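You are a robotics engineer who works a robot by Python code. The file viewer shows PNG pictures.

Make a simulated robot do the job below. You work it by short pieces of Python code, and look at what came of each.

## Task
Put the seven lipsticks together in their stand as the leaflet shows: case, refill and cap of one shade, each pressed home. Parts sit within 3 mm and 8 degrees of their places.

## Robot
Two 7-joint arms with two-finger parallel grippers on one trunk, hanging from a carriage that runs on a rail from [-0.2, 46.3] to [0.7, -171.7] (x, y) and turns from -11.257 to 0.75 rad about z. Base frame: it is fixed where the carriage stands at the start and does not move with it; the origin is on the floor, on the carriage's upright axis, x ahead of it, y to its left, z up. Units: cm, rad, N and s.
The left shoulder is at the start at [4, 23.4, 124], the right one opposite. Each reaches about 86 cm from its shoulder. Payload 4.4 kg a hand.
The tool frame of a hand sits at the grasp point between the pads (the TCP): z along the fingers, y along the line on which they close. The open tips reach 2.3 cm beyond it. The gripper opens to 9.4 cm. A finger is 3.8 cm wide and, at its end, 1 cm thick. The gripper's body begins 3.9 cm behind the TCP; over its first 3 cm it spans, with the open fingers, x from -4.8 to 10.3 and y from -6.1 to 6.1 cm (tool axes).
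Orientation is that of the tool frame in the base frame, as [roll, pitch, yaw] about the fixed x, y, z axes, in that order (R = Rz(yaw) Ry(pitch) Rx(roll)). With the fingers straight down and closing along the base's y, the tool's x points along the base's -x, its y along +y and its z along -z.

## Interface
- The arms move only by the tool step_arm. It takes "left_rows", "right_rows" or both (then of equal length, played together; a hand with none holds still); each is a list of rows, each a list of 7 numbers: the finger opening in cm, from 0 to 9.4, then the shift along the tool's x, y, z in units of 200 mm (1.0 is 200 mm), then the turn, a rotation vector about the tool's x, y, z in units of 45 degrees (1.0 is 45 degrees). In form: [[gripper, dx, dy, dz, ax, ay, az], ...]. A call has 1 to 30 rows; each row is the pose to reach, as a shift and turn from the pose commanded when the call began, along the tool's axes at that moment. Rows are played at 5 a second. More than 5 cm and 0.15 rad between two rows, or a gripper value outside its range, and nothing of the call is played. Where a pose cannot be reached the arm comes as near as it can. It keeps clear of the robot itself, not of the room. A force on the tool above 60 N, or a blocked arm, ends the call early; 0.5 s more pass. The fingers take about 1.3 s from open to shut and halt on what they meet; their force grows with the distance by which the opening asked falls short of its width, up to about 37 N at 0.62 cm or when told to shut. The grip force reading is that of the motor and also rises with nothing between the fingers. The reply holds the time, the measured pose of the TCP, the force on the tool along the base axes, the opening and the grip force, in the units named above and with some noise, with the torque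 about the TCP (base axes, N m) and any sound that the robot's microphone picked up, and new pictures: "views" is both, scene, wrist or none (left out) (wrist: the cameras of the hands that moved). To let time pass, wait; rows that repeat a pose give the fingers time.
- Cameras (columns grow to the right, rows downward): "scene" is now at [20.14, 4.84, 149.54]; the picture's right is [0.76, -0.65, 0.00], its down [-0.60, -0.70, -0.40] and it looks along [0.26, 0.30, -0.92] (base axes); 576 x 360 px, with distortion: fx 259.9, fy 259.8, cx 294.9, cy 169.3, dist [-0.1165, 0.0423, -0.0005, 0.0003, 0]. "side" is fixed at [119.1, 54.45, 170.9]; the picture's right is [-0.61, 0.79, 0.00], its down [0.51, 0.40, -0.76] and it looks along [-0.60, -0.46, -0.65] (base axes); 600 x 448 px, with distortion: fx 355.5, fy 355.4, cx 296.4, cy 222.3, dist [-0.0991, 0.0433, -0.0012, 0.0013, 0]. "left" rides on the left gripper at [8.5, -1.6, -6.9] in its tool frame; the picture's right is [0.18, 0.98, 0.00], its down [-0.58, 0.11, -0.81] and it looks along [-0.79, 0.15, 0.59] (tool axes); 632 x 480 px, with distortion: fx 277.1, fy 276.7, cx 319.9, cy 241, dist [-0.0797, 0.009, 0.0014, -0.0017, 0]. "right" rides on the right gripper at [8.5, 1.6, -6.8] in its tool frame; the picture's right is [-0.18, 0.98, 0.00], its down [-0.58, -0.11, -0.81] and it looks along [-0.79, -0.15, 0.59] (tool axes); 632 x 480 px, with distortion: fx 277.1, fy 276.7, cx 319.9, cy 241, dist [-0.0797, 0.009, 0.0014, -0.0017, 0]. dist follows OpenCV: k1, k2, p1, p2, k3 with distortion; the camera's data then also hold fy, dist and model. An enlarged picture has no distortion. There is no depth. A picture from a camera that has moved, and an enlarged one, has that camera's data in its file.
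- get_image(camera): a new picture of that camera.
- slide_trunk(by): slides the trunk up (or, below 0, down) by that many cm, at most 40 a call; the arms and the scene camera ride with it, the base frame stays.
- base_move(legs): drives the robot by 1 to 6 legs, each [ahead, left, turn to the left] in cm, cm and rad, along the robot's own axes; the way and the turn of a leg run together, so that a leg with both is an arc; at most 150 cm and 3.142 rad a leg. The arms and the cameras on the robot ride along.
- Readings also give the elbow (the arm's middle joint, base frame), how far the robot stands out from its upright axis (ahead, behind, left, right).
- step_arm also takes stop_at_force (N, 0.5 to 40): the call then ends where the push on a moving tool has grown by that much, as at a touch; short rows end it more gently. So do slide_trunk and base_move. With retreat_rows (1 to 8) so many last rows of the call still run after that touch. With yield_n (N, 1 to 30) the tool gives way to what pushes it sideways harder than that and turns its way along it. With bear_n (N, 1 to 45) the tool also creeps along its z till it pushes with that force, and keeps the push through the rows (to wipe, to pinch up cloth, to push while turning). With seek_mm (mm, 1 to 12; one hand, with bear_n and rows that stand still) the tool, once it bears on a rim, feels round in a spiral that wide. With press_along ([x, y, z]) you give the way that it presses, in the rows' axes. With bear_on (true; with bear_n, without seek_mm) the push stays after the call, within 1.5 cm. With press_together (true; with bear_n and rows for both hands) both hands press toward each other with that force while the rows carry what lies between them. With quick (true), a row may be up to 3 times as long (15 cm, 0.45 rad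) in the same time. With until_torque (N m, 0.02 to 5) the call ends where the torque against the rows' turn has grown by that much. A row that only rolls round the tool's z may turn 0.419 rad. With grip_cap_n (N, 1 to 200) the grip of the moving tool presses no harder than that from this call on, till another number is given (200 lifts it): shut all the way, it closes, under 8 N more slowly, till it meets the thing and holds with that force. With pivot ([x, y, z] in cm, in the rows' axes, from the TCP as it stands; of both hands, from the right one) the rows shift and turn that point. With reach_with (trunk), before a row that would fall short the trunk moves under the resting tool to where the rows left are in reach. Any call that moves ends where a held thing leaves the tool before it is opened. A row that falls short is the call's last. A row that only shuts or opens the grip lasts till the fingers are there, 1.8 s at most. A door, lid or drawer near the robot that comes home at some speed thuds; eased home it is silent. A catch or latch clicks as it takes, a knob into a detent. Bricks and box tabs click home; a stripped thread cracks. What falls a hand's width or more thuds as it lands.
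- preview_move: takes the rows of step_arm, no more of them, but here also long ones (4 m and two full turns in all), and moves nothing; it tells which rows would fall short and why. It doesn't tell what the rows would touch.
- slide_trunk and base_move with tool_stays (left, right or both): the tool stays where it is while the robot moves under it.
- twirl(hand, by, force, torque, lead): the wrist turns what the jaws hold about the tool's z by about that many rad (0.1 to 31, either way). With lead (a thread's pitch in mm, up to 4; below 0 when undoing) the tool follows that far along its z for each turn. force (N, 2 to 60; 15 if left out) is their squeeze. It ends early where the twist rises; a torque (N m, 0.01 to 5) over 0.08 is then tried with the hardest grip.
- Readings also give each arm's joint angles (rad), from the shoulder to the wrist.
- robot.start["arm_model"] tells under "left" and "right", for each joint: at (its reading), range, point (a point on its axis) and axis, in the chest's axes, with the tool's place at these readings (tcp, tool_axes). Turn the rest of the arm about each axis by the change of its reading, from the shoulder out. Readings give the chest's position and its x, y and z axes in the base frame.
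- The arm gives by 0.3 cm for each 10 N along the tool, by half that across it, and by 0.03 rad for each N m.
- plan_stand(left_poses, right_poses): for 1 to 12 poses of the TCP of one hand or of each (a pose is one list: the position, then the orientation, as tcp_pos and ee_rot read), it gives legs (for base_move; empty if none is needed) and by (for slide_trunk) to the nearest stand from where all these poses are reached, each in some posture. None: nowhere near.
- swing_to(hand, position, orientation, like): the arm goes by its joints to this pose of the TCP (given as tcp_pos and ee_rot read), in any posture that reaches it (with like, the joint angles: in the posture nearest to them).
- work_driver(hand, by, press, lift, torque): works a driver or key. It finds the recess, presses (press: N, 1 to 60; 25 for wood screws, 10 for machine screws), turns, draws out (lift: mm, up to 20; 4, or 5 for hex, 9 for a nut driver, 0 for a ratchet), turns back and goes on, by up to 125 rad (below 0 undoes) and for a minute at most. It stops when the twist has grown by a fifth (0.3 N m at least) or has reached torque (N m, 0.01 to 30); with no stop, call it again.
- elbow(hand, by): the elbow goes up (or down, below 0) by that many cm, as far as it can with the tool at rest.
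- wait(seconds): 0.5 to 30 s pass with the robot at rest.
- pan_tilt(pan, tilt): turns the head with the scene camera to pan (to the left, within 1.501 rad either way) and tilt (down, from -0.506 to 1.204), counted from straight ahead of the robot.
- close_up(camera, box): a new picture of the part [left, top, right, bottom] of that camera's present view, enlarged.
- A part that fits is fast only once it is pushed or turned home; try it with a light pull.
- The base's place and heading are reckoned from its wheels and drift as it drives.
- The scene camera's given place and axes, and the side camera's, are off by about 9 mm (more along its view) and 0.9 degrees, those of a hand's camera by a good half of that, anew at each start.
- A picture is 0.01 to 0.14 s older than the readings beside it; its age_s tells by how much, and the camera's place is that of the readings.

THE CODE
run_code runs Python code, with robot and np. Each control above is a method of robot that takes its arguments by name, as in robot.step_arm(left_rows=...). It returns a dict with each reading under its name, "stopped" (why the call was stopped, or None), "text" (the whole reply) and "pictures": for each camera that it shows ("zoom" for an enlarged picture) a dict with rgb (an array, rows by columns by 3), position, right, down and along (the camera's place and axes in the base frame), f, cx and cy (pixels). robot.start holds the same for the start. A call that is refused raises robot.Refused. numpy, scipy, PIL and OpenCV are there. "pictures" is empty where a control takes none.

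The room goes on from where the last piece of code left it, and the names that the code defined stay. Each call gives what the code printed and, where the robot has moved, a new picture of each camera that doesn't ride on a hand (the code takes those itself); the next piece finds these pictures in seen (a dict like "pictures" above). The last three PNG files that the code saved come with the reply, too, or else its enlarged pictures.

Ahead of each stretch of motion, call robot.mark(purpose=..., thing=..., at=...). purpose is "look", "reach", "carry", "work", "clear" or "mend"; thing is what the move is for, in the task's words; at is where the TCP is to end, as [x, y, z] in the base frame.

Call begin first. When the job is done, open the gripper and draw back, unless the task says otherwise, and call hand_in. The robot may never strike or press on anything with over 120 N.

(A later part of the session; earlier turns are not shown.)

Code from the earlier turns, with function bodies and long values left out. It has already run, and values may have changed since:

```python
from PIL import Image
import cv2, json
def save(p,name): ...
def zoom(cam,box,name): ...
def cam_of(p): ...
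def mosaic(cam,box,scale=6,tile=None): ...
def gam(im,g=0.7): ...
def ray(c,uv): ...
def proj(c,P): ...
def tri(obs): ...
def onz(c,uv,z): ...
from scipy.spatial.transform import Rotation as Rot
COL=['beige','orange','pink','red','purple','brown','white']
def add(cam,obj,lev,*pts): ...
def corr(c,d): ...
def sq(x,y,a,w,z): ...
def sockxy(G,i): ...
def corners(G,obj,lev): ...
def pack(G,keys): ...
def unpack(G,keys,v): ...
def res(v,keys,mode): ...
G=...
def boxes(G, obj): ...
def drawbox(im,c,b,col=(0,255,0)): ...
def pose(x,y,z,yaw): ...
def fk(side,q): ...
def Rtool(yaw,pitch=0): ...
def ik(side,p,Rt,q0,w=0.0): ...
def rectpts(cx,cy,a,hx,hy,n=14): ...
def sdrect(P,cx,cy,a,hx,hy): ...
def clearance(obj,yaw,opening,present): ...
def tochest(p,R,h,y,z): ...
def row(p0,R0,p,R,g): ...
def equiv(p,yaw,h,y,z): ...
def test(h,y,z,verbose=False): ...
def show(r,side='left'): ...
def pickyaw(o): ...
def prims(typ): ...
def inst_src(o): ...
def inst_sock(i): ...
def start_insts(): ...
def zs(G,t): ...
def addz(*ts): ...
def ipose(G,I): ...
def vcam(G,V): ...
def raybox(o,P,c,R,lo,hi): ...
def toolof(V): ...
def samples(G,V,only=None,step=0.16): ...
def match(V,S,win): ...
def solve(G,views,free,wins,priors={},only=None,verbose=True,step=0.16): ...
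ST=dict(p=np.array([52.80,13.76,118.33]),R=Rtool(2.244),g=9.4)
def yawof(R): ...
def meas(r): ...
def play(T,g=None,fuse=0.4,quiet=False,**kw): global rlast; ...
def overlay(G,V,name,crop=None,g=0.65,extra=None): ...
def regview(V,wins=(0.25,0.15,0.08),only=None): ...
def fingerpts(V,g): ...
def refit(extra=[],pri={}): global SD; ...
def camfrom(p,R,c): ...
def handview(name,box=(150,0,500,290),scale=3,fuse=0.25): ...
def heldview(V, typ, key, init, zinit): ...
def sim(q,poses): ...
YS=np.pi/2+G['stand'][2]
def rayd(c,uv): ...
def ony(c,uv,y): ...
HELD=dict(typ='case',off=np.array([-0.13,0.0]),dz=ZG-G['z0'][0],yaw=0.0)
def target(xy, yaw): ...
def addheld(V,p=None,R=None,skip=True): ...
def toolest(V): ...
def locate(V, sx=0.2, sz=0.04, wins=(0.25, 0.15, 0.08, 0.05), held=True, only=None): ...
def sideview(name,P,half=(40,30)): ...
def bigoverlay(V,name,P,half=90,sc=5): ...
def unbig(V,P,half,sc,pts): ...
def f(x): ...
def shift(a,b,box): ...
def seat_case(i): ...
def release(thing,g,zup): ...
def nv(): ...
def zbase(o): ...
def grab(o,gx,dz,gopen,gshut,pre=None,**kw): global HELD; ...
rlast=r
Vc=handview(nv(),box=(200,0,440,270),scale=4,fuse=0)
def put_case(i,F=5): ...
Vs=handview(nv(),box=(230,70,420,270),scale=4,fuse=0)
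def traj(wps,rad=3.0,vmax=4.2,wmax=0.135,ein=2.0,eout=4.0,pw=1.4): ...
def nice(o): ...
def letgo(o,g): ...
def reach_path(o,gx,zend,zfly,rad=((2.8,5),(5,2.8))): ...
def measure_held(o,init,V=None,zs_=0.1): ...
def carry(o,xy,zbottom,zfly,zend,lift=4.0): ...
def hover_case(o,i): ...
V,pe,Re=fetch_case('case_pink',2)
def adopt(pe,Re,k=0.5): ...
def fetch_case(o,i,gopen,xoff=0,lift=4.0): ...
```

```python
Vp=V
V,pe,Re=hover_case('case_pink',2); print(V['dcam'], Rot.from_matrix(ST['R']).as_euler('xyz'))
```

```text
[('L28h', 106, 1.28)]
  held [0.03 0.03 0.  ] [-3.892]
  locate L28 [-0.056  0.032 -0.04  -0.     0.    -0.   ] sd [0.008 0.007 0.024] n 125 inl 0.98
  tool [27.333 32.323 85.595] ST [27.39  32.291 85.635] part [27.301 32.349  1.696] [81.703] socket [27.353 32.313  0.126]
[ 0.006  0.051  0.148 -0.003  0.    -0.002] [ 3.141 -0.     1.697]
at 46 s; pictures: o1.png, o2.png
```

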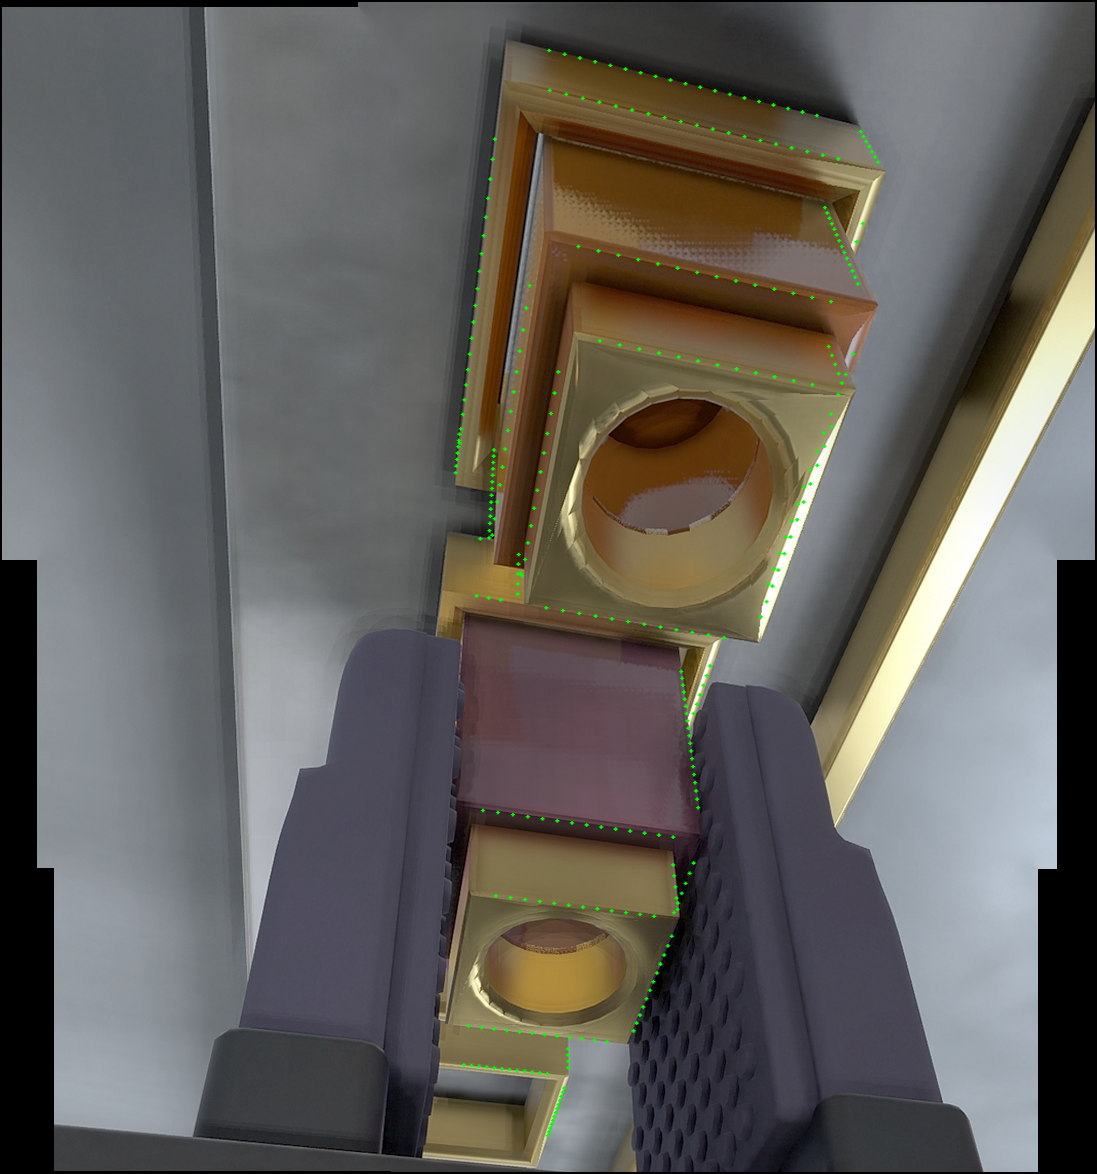

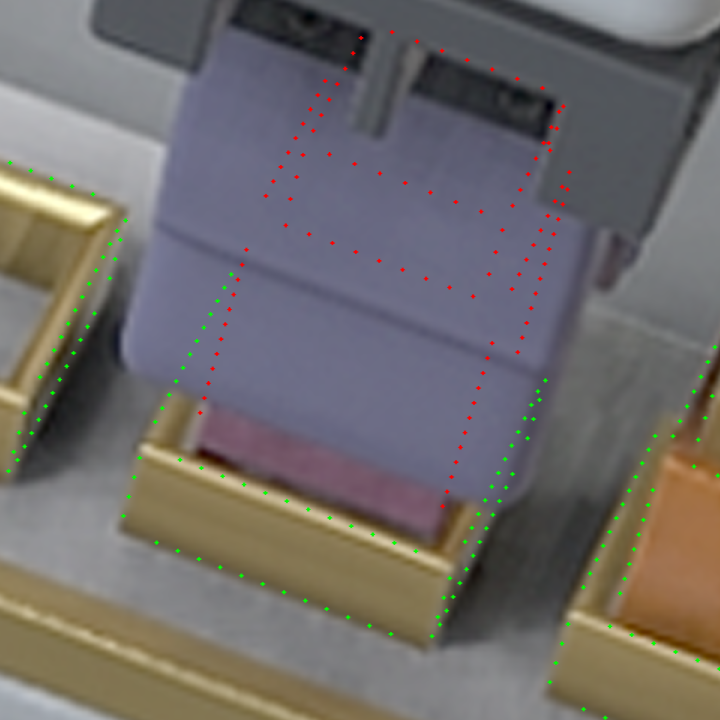

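```python
BIAS=np.array([0.03,0.0])
def put_case(i,F=8):
    t=target(sockxy(G,i)[:2]+BIAS,YS); zseat=G['z0'][0]+G['hm'][0]+HELD['dz']; z=ST['p'][2]; print('  correction',t-ST['p'][:2],'seat',zseat)
    zz=([z-0.1,z-0.35] if z>zseat+1.3 else [z]); zz+=list(np.arange(zz[-1]-0.35,zseat+0.3,-0.42))+[zseat+0.1,zseat-0.15,zseat-0.4]
    T=np.array([[*t,q,YS] for q in zz])
    r=play(T,stop_at_force=F,fuse=1e-6); zm=r['left_tcp_pos'][2]
    if r['stopped']: ST['p'][2]=(zm+zseat)/2 if abs(zm-zseat)<0.25 else zm
    print('  seat error',zm-zseat); return abs(zm-zseat)<0.25
adopt(pe,Re)
assert put_case(2)
letgo('case_pink',4.4); seat_case(2)
V,pe,Re=fetch_case('case_red',3,4.4,xoff=-0.2,lift=1.8)
```

```text
correction [ 0.082 -0.037] seat 84.60326236125253
t 48.1 stop stopped in row 5 (left hand): the force on the tool changed by as much as was asked; the commanded pose now lies on the row's line, as far along as the tool got pos [27.4, 32.1, 84.67] rot [-3.141, 0.0, 1.7] F [-1.5, -0.5, 0.7] T [-0.01, 0.05, -0.05] w 2.34 gf 35.9
    ["left joints allow a turn about the tool's z of: [4.538, -4.014]", "stopped in row 5 (left hand): the force on the tool changed by as much as was asked; the commanded pose now lies on the row's line, as far along as the tool got"]
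    rows 5 err [-0.016 -0.186  0.467] [-0.     0.001  0.004] elbow [40.8, 53.16, 122.54] q [-0.634, 1.133, -0.841, 2.173, 0.056, -0.953, 0.705] chest z 138.1
  seat error 0.06673763874746896
  let go 4.44 [0.2, -0.4, 0.7]
t 53.7 stop None pos [70.98, 25.55, 83.27] rot [-3.14, -0.003, 1.513] F [-0.1, -0.3, 0.2] T [0.02, -0.01, 0.04] w 2.36 gf 23.6
    ["left joints allow a turn about the tool's z of: [2.094, -5.236]"]
    rows 19 err [ 0.095 -0.168  0.07 ] [0.003 0.001 0.001] elbow [48.77, 40.66, 118.33] q [0.15, 1.038, -0.588, 1.084, 1.23, -0.998, -0.918] chest z 138.1
  expected {'typ': 'case', 'off': array([0.241, 0.03 ]), 'dz': np.float64(3.9175212672788575), 'yaw': 0.0}
[('L29h', 136, 1.2)]
  held [0.454 0.061 0.002] [-3.69]
t 57.4 stop None pos [27.96, 27.43, 86.23] rot [3.138, 0.002, 1.693] F [0.4, -0.3, -0.2] T [0.04, 0.03, 0.02] w 2.34 gf 36.1
    ["left joints allow a turn about the tool's z of: [4.538, -3.665]"]
    rows 18 err [-0.037 -0.266  0.076] [-0.002 -0.004 -0.003] elbow [39.62, 52.48, 120.12] q [-0.59, 1.061, -0.756, 2.241, 0.161, -1.098, 0.578] chest z 138.1
[('L30h', 116, 1.0)]
  held [0.496 0.075 0.001] [-3.698]
  locate L30 [ 0.064  0.041 -0.103 -0.    -0.    -0.001] sd [0.008 0.009 0.019] n 128 inl 0.88
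  tool [28.053 27.672 86.067] ST [27.989 27.631 86.17 ] part [27.921 28.153  1.694] [82.369] socket [27.879 28.139  0.126]
at 57 s; pictures: scene, side, o3.png, o1.png, o2.png
```

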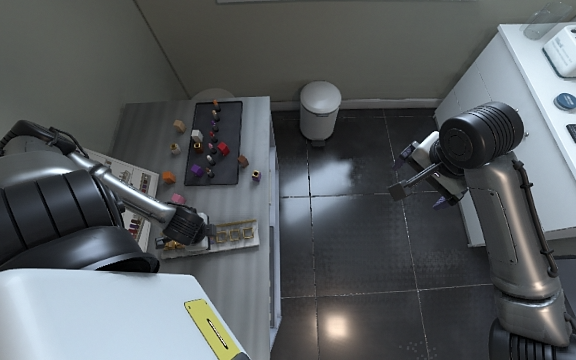

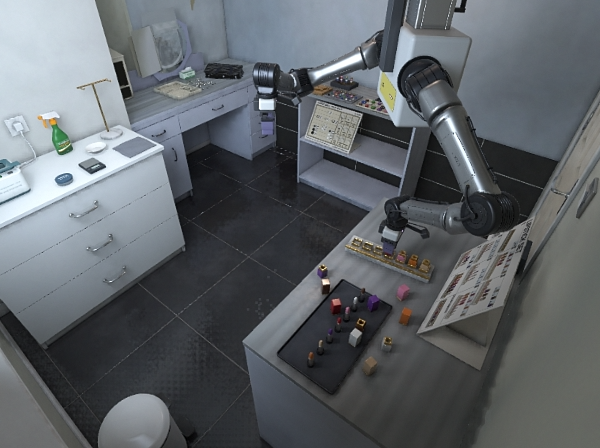

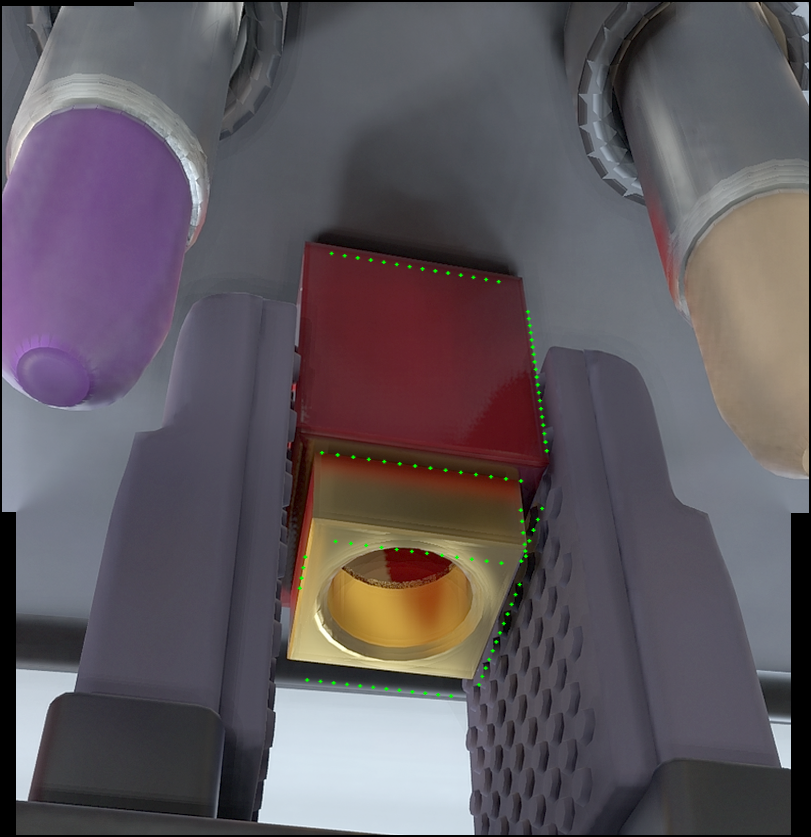

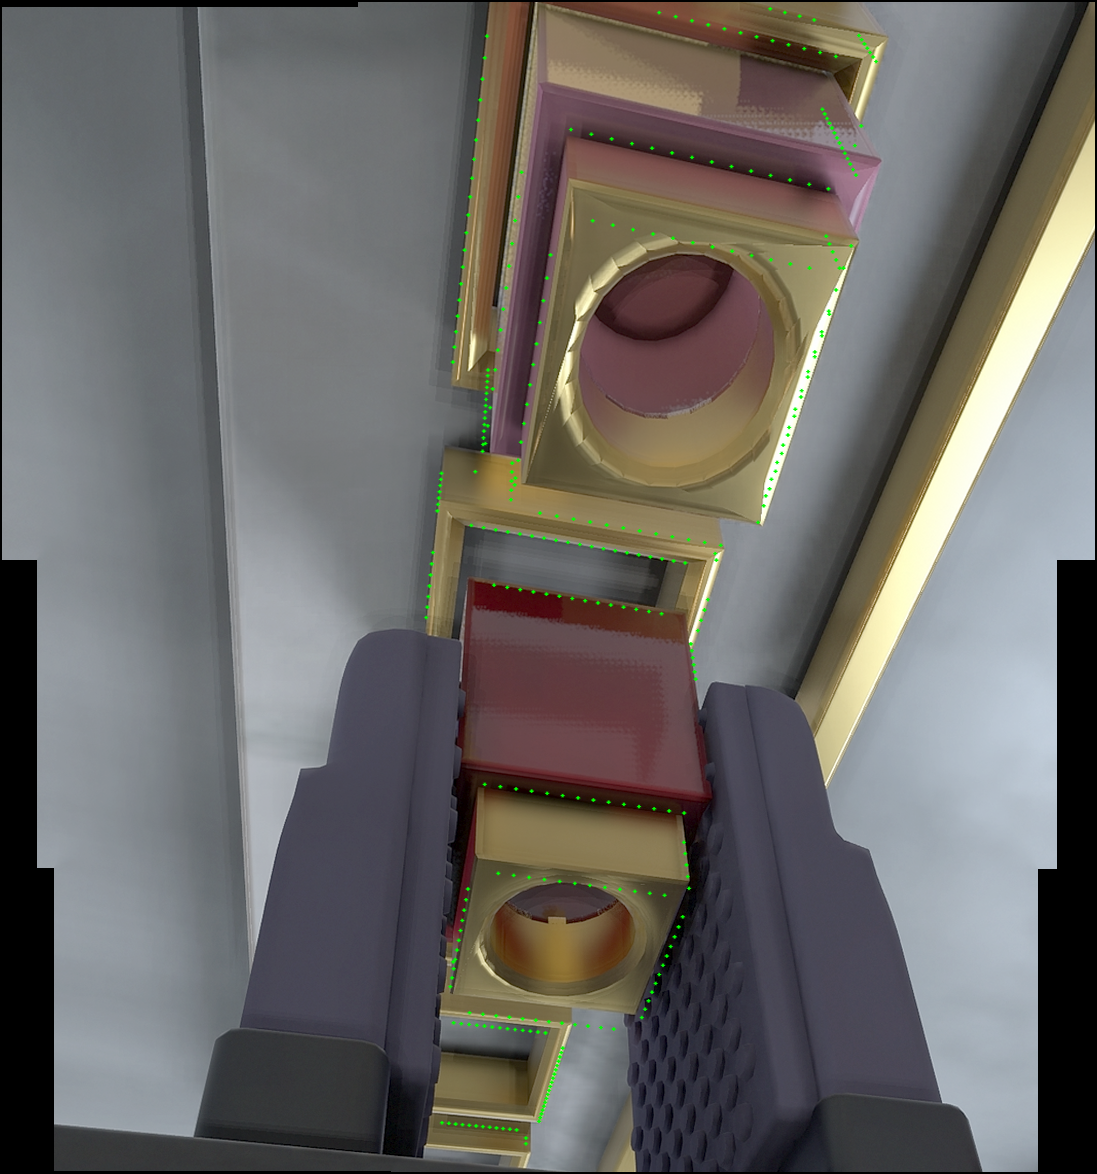

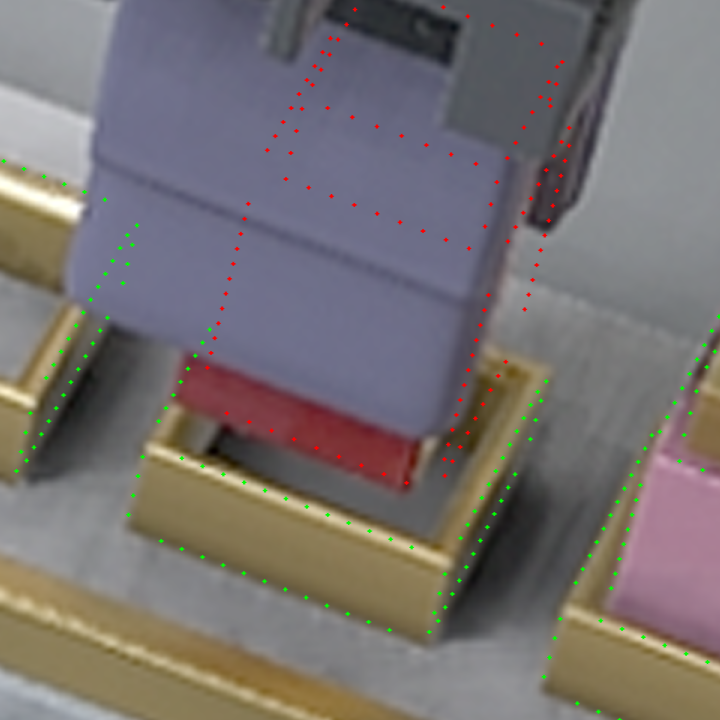

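```python
def gradimg(V,sig):
    k='gr%.1f'%sig
    if k not in V:
        g=cv2.GaussianBlur(((V['img']/255.)**0.6*255).astype(np.float32),(0,0),sig)
        gx=cv2.Sobel(g,cv2.CV_32F,1,0,ksize=3)/8*sig; gy=cv2.Sobel(g,cv2.CV_32F,0,1,ksize=3)/8*sig
        m=cv2.erode((V['img'].max(2)>0).astype(np.uint8),np.ones((13,13)))[...,None]; V[k]=(gx*m,gy*m)
    return V[k]
def coarse(V,shifts,only=None,sig=2.0):
    # shifts: world translations of the model; returns scores
    S=samples(G,V,only,0.1); c=vcam(G,V); P=np.concatenate([s['P'] for s in S]); t=np.concatenate([s['t'] for s in S]); n=np.c_[-t[:,1],t[:,0]]
    gx,gy=gradimg(V,sig); uv=proj(c,(P[None]+shifts[:,None]).reshape(-1,3)).reshape(len(shifts),len(P),2).astype(np.float32)
    a=cv2.remap(gx,uv[...,0],uv[...,1],cv2.INTER_LINEAR); b=cv2.remap(gy,uv[...,0],uv[...,1],cv2.INTER_LINEAR)
    gn=np.linalg.norm(a*n[None,:,0:1]+b*n[None,:,1:2],axis=2); gt=np.linalg.norm(a*t[None,:,0:1]+b*t[None,:,1:2],axis=2)
    e=np.maximum(gn-gt,0); return (e/(e+6)).mean(1)
def grid(*ax): return np.array(np.meshgrid(*ax,indexing='ij')).reshape(len(ax),-1).T
def measure_held(o,init,V=None,zs_=0.06,zr=0.2):
    typ=o.split('_')[0]; V=V or handview(nv(),box=(230,70,420,270),scale=4,fuse=0.1)
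    W=heldview(V,typ,'hh',[init[0],0.03,0.] if typ!='ref' else [init[0],0.03],-HELD['dz']); n=len(G['hh']); G['v'+W['name']]=np.zeros(6)
    sh=grid(np.arange(-.45,.46,.02),[-0.02,0,0.02],np.arange(-zr,zr+.01,.025)); sc=coarse(W,sh)-0.02*(sh[:,2]/zr)**2; b=sh[sc.argmax()]
    G['hh'][:2]+=b[:2]; G['hhz']+=b[2]
    sd=solve(G,[W],['hh','hhz'],[0.05,0.04],priors={'hhz':(np.array([-HELD['dz']]),np.array([zs_])),'hh':(np.array([G['hh'][0],0.03,0.])[:n],np.array([.2,.02,.005])[:n])},step=0.1,verbose=False)
    HELD.update(off=G['hh'][:2].copy(),dz=-G['hhz'][0]); print('  held',G['hh'],G['hhz'],'coarse',b,round(float(sc.max()),2)); return W
def locate2(V,only=None,held=True,R=0.5,sz=0.05):
    nm='v'+V['name']; G[nm]=np.zeros(6)
    if held: addheld(V,*toolof(V))
    sh=grid(np.arange(-R,R+.01,.025),np.arange(-R,R+.01,.025),[-0.12,-0.06,0,0.06,0.12]); sc=coarse(V,sh,only)-0.01*(sh[:,2]/0.12)**2; b=sh[sc.argmax()]
    V['cam']=dict(V['cam'],pos=V['cam']['pos']-b); print('  coarse',-b,round(float(sc.max()),2))
    return locate(V,sx=0.1,sz=sz,wins=(0.05,0.04),held=held,only=only)
def hover_case(o,i,V=None):
    V=V or handview(nv(),box=(200,0,440,270),scale=4,fuse=0.1)
    W=measure_held(o,[*HELD['off'],0.],V=V)
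    pe,Re=locate2(V,only=['sock%d'%(i-1),'sock%d'%i,'sock%d'%(i+1),'sock%d'%(i+2),'case_'+COL[i-1]]); pe,Re=locate2fine(V,['sock%d'%(i-1),'sock%d'%i]); print('  tool',pe,'ST',ST['p'],'read',rlast['left_tcp_pos'],'part',G['H'+V['name']],G['H'+V['name']+'z'],'socket',sockxy(G,i))
    addheld(V,pe,Re,skip=False); overlay(G,V,'o1.png')
    Vd=sideview('Dx',np.r_[sockxy(G,i)[:2],83]); addheld(Vd,pe,Re,skip=False); bigoverlay(Vd,'o2.png',np.r_[sockxy(G,i)[:2],82.5],half=60,sc=6)
    return V,pe,Re
def locate2fine(V,only):
    V['cam']=camfrom(*toolest(V),V['cam']); return locate(V,sx=0.05,sz=0.03,wins=(0.04,0.035),only=only)
HELD.update(dz=3.9,off=np.array([0.35,0.03]))
V,pe,Re=hover_case('case_red',3)
```

```text
held [0.378 0.035 0.001] [-4.011] coarse [ 0.03   0.02  -0.125] 0.6
  coarse [ 0.05  -0.125 -0.06 ] 0.62
  locate L31 [-0.014  0.013  0.052 -0.001 -0.001 -0.   ] sd [0.005 0.004 0.01 ] n 390 inl 0.85
  locate L31 [0.02  0.009 0.016 0.    0.    0.   ] sd [0.009 0.008 0.017] n 119 inl 0.87
  tool [28.045 27.517 86.178] ST [27.989 27.621 86.17 ] read [27.96, 27.43, 86.23] part [27.969 27.884  1.695] [82.166] socket [27.879 28.139  0.126]
at 57 s; pictures: o1.png, o2.png
```

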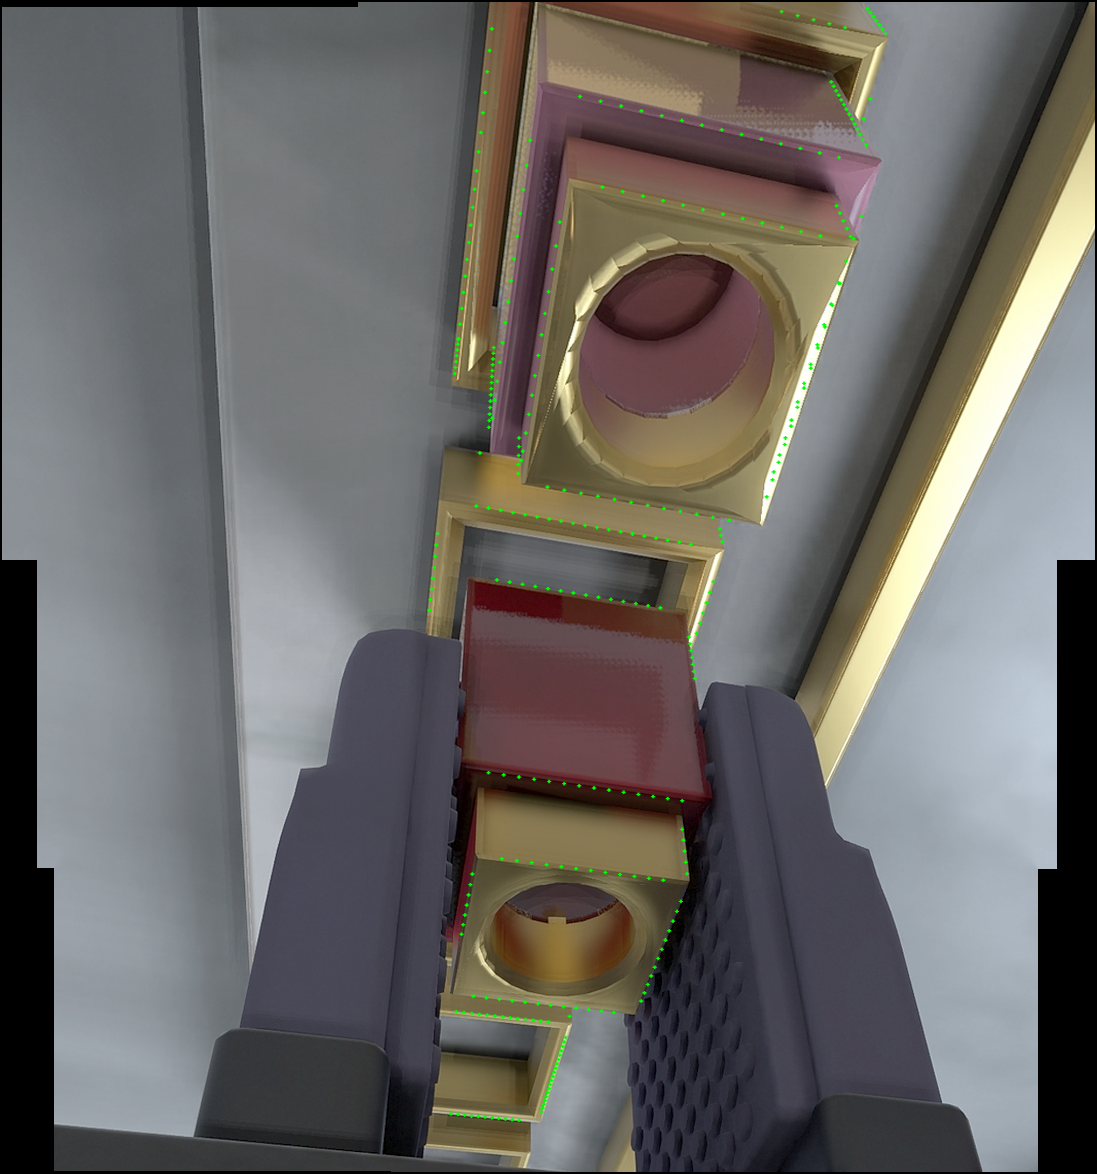

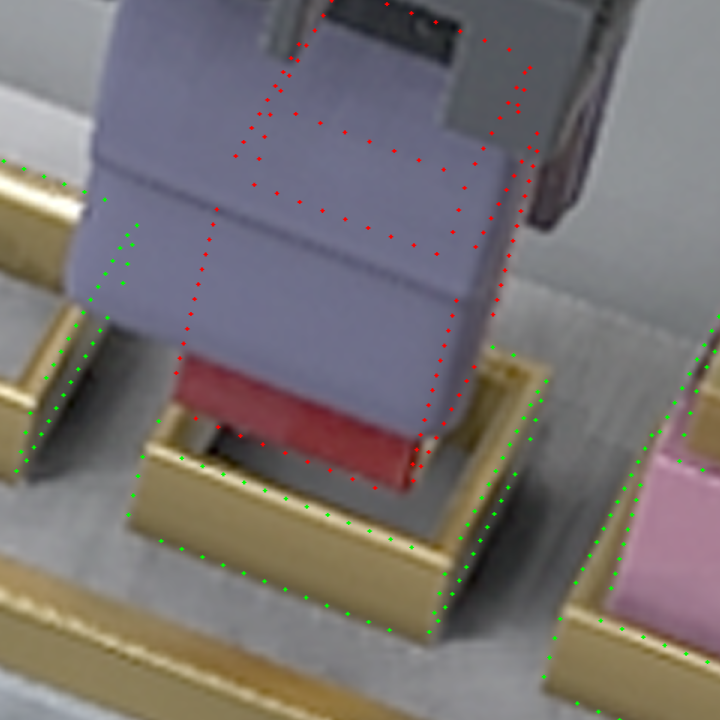

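```python
BIAS=np.array([0.035,0.0])
def put_case(i,F=8):
    t=target(sockxy(G,i)[:2]+BIAS,YS); zseat=G['z0'][0]+G['hm'][0]+HELD['dz']; z=ST['p'][2]; print('  correction',t-ST['p'][:2],'seat',zseat)
    gap=z-zseat-1.16
    zz=([z-0.15*gap,z-0.5*gap] if gap>0.1 else [z]); zz+=list(np.arange(zz[-1]-0.35,zseat+0.3,-0.42))+[zseat+0.1,zseat-0.15,zseat-0.4]
    T=np.array([[*t,q,YS] for q in zz])
    r=play(T,stop_at_force=F,fuse=1e-6); zm=r['left_tcp_pos'][2]
    if r['stopped']: ST['p'][2]=(zm+zseat)/2 if abs(zm-zseat)<0.25 else zm
    print('  seat error',zm-zseat); return abs(zm-zseat)<0.25
adopt(pe,Re)
assert put_case(3)
letgo('case_red',4.4); seat_case(3)
V,pe,Re=fetch_case('case_purple',4,4.4)
```

```text
correction [-0.048  0.252] seat 84.72247579303796
t 59.5 stop stopped in row 7 (left hand): the force on the tool changed by as much as was asked; the commanded pose now lies on the row's line, as far along as the tool got pos [27.98, 27.8, 84.89] rot [3.139, 0.006, 1.693] F [0.9, -2.7, 1.1] T [-0.08, -0.04, 0.02] w 2.34 gf 35.3
    ["left joints allow a turn about the tool's z of: [4.538, -3.665]", "stopped in row 7 (left hand): the force on the tool changed by as much as was asked; the commanded pose now lies on the row's line, as far along as the tool got"]
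    rows 7 err [-0.016  0.032  0.568] [-0.006 -0.003 -0.003] elbow [39.27, 52.65, 119.45] q [-0.588, 1.037, -0.764, 2.194, 0.147, -1.066, 0.567] chest z 138.09
  seat error 0.1675242069620424
  let go 4.42 [-0.5, -0.1, 0.0]
t 64.6 stop None pos [48.72, 13.86, 82.79] rot [3.138, -0.003, 1.25] F [-0.2, 0.6, 0.1] T [0.0, -0.01, -0.01] w 2.34 gf 35.8
    ["left joints allow a turn about the tool's z of: [2.967, -4.712]"]
    rows 14 err [ 0.008  0.319 -0.009] [ 0.002 -0.004 -0.001] elbow [45.53, 42.0, 115.4] q [0.023, 0.976, -0.764, 1.766, 0.744, -1.121, -0.347] chest z 138.1
  expected {'typ': 'case', 'off': array([-0.076,  0.03 ]), 'dz': np.float64(3.8977775655227873), 'yaw': 0.0}
  held [-0.322  0.016  0.   ] [-3.844] coarse [-0.25 -0.02  0.05] 0.62
t 67.3 stop None pos [28.25, 24.5, 86.36] rot [-3.139, 0.004, 1.698] F [-0.5, -0.4, 0.0] T [0.01, 0.02, 0.0] w 2.34 gf 36.3
    ["left joints allow a turn about the tool's z of: [4.538, -3.491]"]
    rows 13 err [-0.132  0.214  0.052] [-0.004  0.002  0.002] elbow [39.31, 51.47, 117.96] q [-0.503, 1.012, -0.773, 2.246, 0.213, -1.173, 0.543] chest z 138.1
  held [-0.312  0.023 -0.   ] [-3.831] coarse [ 0.01  0.   -0.  ] 0.55
  coarse [-0.1   0.15 -0.  ] 0.64
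  locate L33 [ 0.009  0.001  0.023 -0.     0.     0.001] sd [0.006 0.006 0.015] n 350 inl 0.97
  locate L33 [-0.008  0.003 -0.001 -0.     0.    -0.001] sd [0.008 0.007 0.02 ] n 124 inl 0.99
  tool [28.243 24.503 86.347] ST [28.343 24.349 86.325] read [28.25, 24.5, 86.36] part [28.256 24.185  1.697] [82.516] socket [28.406 23.965  0.126]
at 67 s; pictures: scene, side, o3.png, o1.png, o2.png
```

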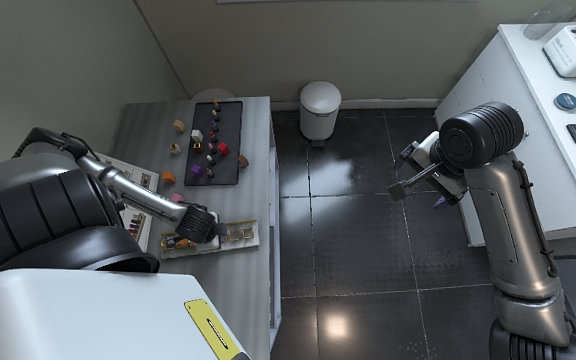

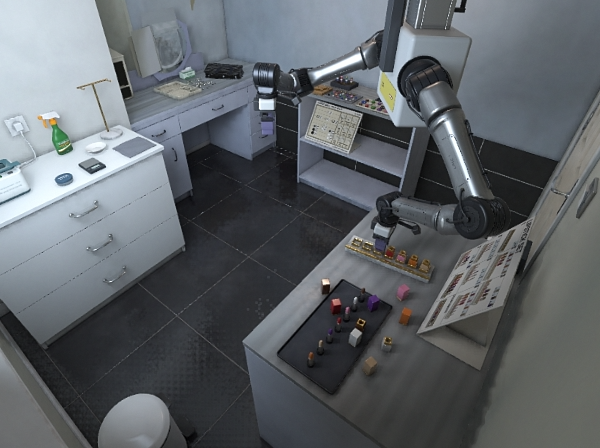

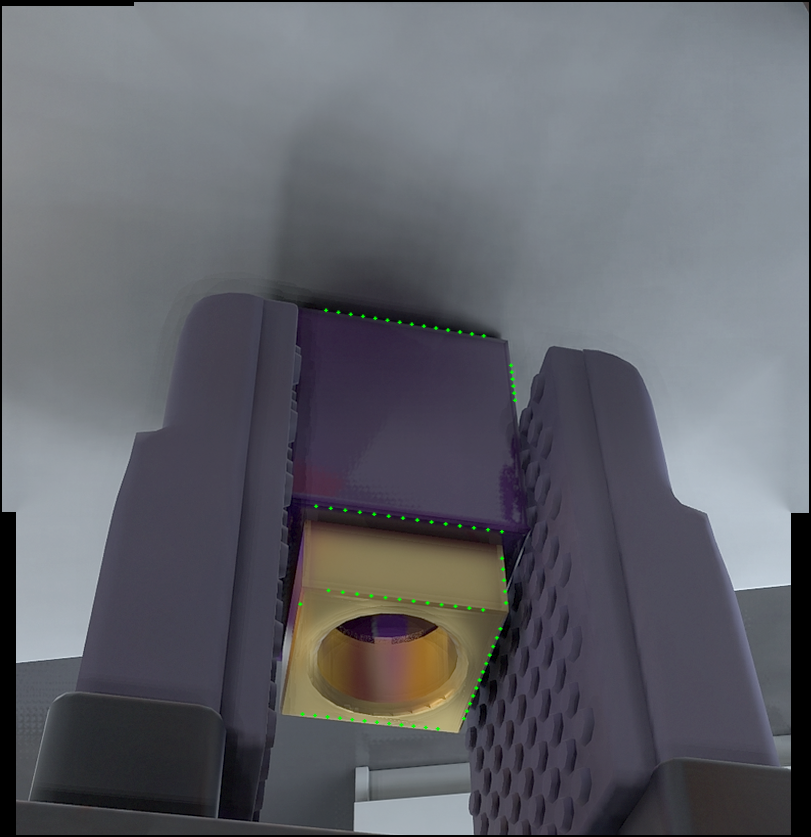

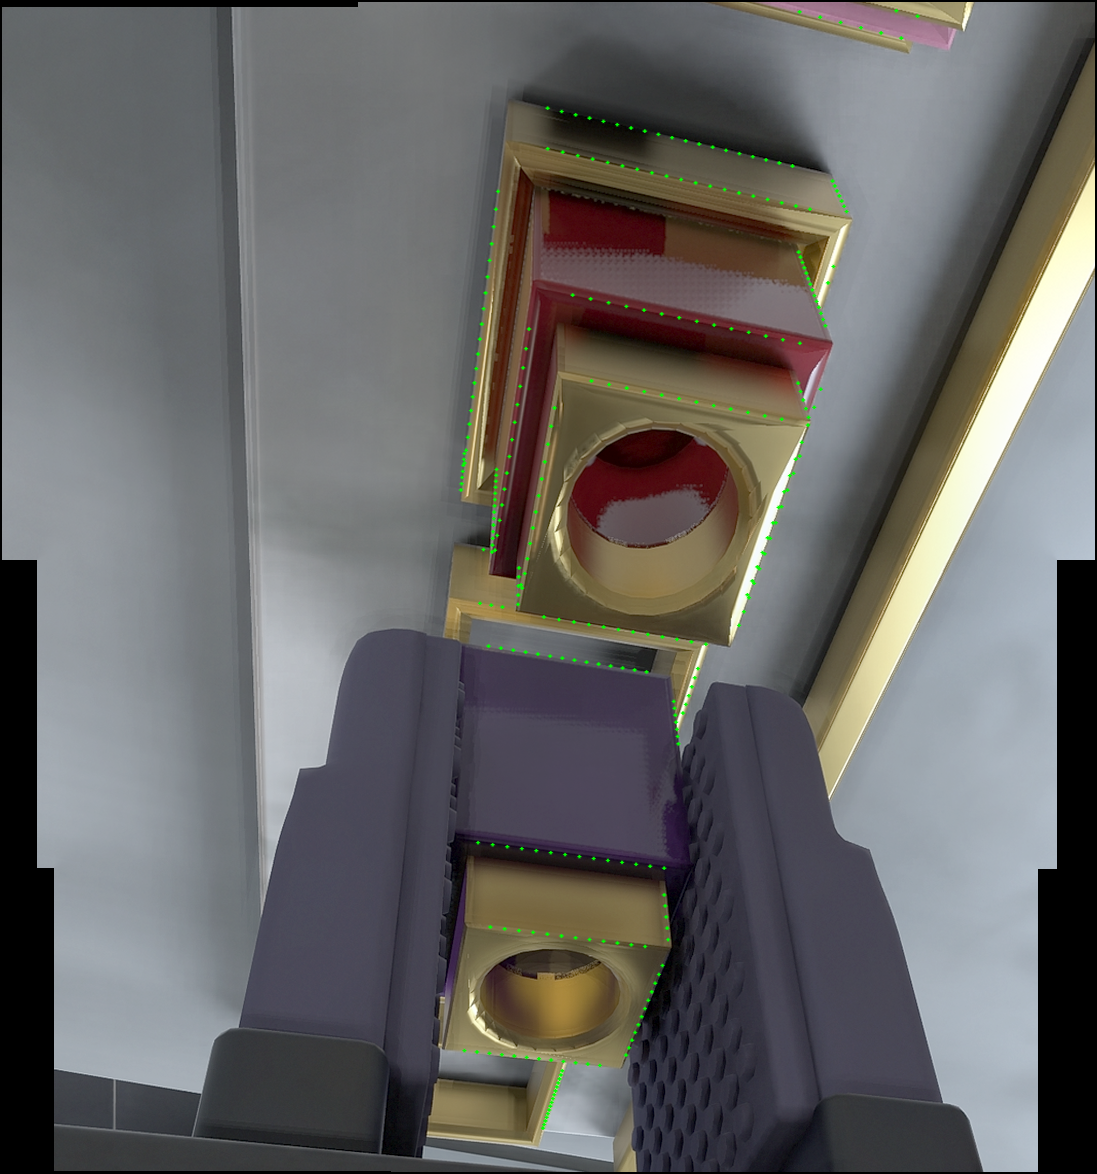

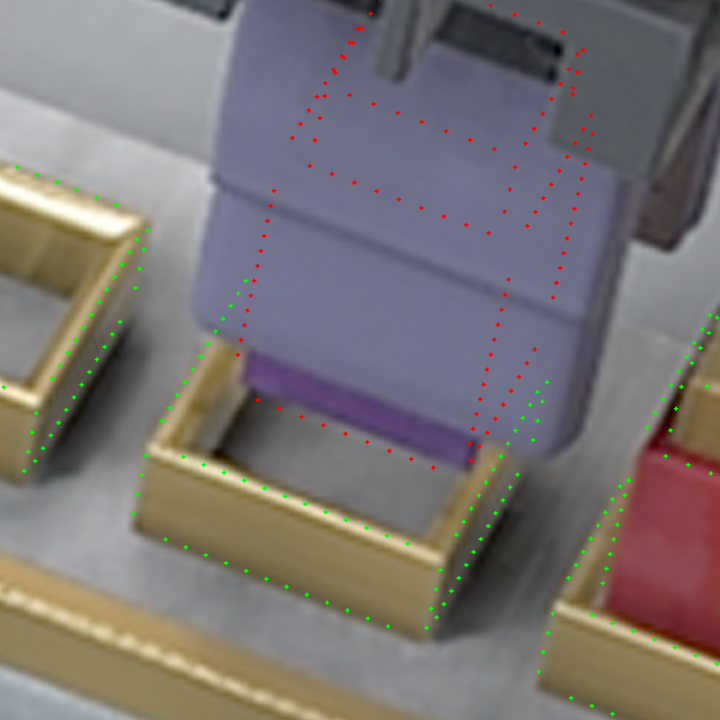

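```python
def adopt(pe,Re,k=0.6):
    ST['p']=ST['p']+np.array([k,k,0.8])*(pe-ST['p']); pm,Rm=meas(rlast); ST['R']=Rot.from_rotvec(0.15*Rot.from_matrix(Rm@ST['R'].T).as_rotvec()).as_matrix()@ST['R']
adopt(pe,Re,0.85)
assert put_case(4)
letgo('case_purple',3.8); seat_case(4)
V,pe,Re=fetch_case('case_brown',5,3.8,xoff=0.15,lift=1.8)
```

```text
correction [ 0.166 -0.203] seat 84.54245774689657
t 68.9 stop stopped in row 5 (left hand): the force on the tool changed by as much as was asked; the commanded pose now lies on the row's line, as far along as the tool got pos [28.49, 24.18, 85.56] rot [-3.139, 0.004, 1.698] F [0.7, 0.2, 1.6] T [-0.01, 0.03, 0.01] w 2.34 gf 36.5
    ["left joints allow a turn about the tool's z of: [4.538, -3.491]", "stopped in row 5 (left hand): the force on the tool changed by as much as was asked; the commanded pose now lies on the row's line, as far along as the tool got"]
    rows 7 err [ 0.065 -0.097  1.418] [-0.004  0.002  0.002] elbow [38.89, 51.31, 117.33] q [-0.487, 0.997, -0.775, 2.217, 0.223, -1.162, 0.525] chest z 138.1
  seat error 1.0175422531034286
Traceback (most recent call last):
  File "code50", line 5, in <module>
    assert put_case(4)
           ~~~~~~~~^^^
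AssertionError
at 69 s; pictures: scene, side
```

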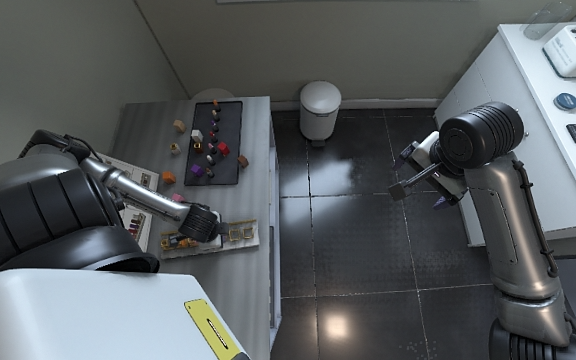

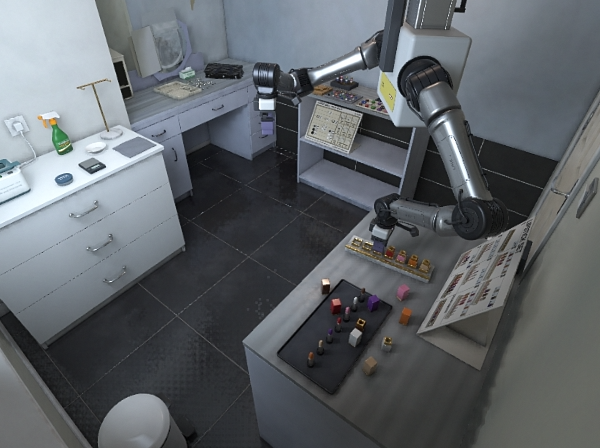

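```python
Vp=V; pp=pe
V,pe,Re=hover_case('case_purple',4); print('moved',pe-pp)
im,c,_=mosaic('left',[270,110,375,190],scale=6); Image.fromarray(cv2.resize(gam(im,0.6),None,fx=1.6,fy=1.6,interpolation=cv2.INTER_CUBIC)).save('o3.png')
```

```text
held [-0.311  0.023 -0.   ] [-3.839] coarse [ 0.01  0.02 -0.  ] 0.53
  coarse [ 0.075 -0.1   -0.   ] 0.67
  locate L34 [ 0.01  -0.003 -0.016 -0.001  0.    -0.002] sd [0.005 0.004 0.01 ] n 374 inl 0.93
  locate L34 [ 0.001 -0.002 -0.006 -0.    -0.     0.   ] sd [0.007 0.006 0.021] n 133 inl 1.0
  tool [28.52  24.157 85.524] ST [28.434 24.262 85.545] read [28.49, 24.18, 85.56] part [28.535 23.839  1.695] [81.685] socket [28.406 23.965  0.126]
moved [ 0.276 -0.345 -0.823]
at 69 s; pictures: o1.png, o2.png, o3.png
```

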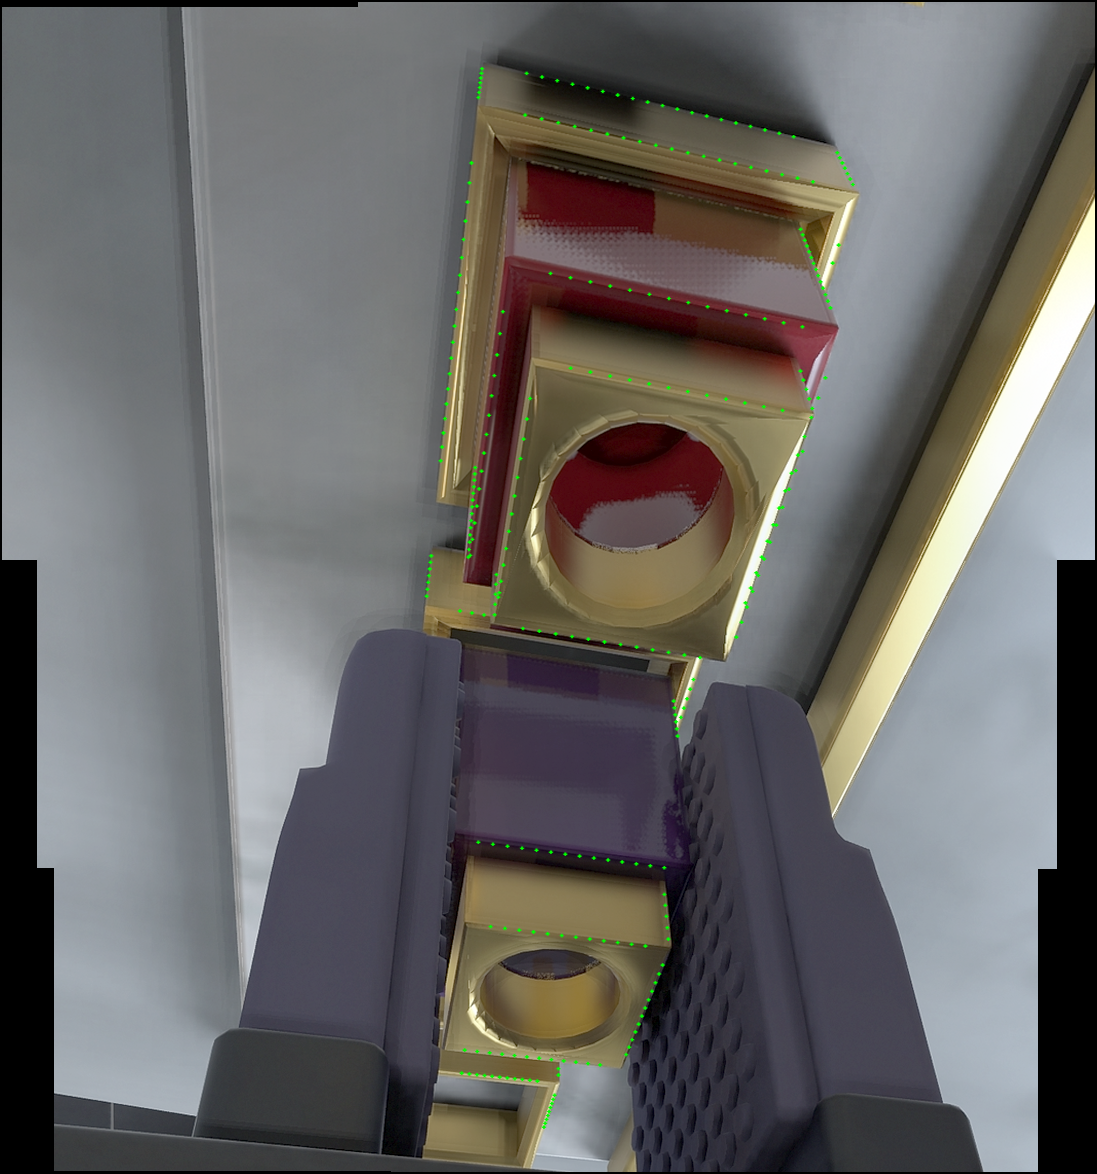

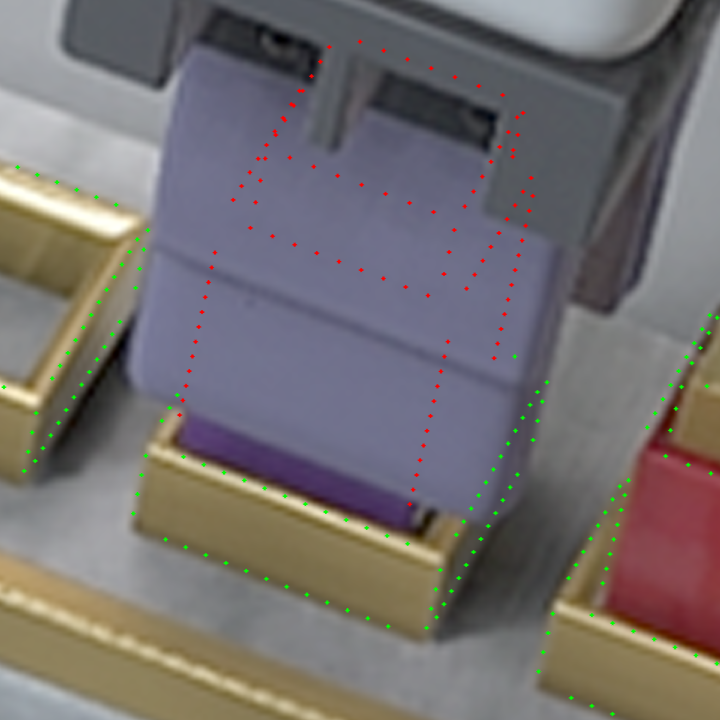

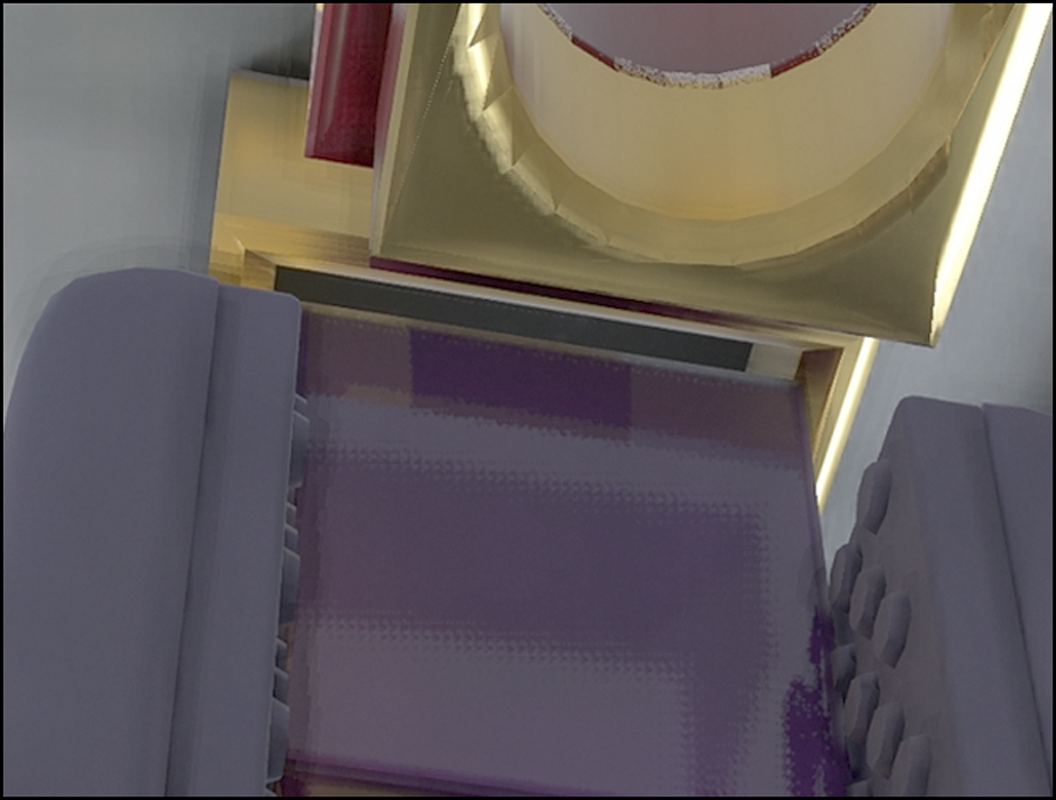

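```python
t=target(sockxy(G,4)[:2]+BIAS,YS); ST['p']=np.r_[t+0.85*(pe[:2]-t),pe[2]]
assert put_case(4)
letgo('case_purple',3.8); seat_case(4)
V,pe,Re=fetch_case('case_brown',5,3.8,xoff=0.15,lift=1.8)
print(robot.get_image(camera='scene')['pictures']['scene']['position'])
```

```text
correction [-0.081  0.102] seat 84.55021268117235
t 70.5 stop stopped in row 5 (left hand): the force on the tool changed by as much as was asked; the commanded pose now lies on the row's line, as far along as the tool got pos [28.43, 24.19, 84.58] rot [-3.136, 0.004, 1.697] F [-1.4, 0.2, 1.3] T [0.02, 0.04, 0.01] w 2.34 gf 36.7
    ["left joints allow a turn about the tool's z of: [4.538, -3.491]", "stopped in row 5 (left hand): the force on the tool changed by as much as was asked; the commanded pose now lies on the row's line, as far along as the tool got"]
    rows 5 err [ 0.005 -0.087  0.43 ] [-0.005  0.005  0.001] elbow [38.79, 50.93, 116.89] q [-0.482, 0.983, -0.78, 2.183, 0.22, -1.143, 0.517] chest z 138.1
  seat error 0.02978731882764407
  let go 3.84 [-0.8, 0.2, 0.5]
t 76.6 stop None pos [59.86, 34.81, 83.4] rot [-3.14, 0.001, -3.012] F [-0.4, 0.2, 0.3] T [0.0, 0.0, 0.0] w 2.34 gf 36.3
    ["left joints allow a turn about the tool's z of: [4.189, -4.189]"]
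    rows 20 err [0.064 0.137 0.2  ] [-0.001 -0.001  0.002] elbow [45.58, 50.32, 124.57] q [-0.489, 1.222, -0.342, 1.497, 1.194, -0.737, 1.093] chest z 138.1
  expected {'typ': 'case', 'off': array([-0.13,  0.03]), 'dz': np.float64(3.9500212672788564), 'yaw': 0.0}
  held [-0.083  0.024 -0.002] [-4.025] coarse [ 0.05   0.    -0.075] 0.73
t 80.5 stop None pos [29.0, 19.75, 86.61] rot [3.141, 0.0, 1.693] F [0.7, 0.2, -0.6] T [-0.01, 0.01, -0.01] w 2.33 gf 35.8
    ["left joints allow a turn about the tool's z of: [4.538, -3.316]"]
    rows 19 err [ 0.053 -0.126  0.121] [ 0.    -0.001 -0.003] elbow [38.66, 48.34, 114.74] q [-0.368, 0.929, -0.785, 2.231, 0.288, -1.29, 0.482] chest z 138.1
  held [-0.095  0.026 -0.001] [-4.033] coarse [-0.01   0.    -0.025] 0.58
  coarse [ 0.075 -0.1   -0.   ] 0.61
  locate L36 [-0.    -0.015 -0.014 -0.    -0.     0.001] sd [0.007 0.005 0.014] n 352 inl 0.88
  locate L36 [ 0.02   0.005  0.012  0.    -0.     0.001] sd [0.008 0.007 0.016] n 148 inl 0.93
  tool [29.07  19.715 86.497] ST [28.976 19.825 86.499] read [29.0, 19.75, 86.61] part [29.058 19.618  1.697] [82.463] socket [28.933 19.791  0.126]
[ 16.29   1.3  163.57]
at 81 s; pictures: scene, side, o3.png, o1.png, o2.png
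```

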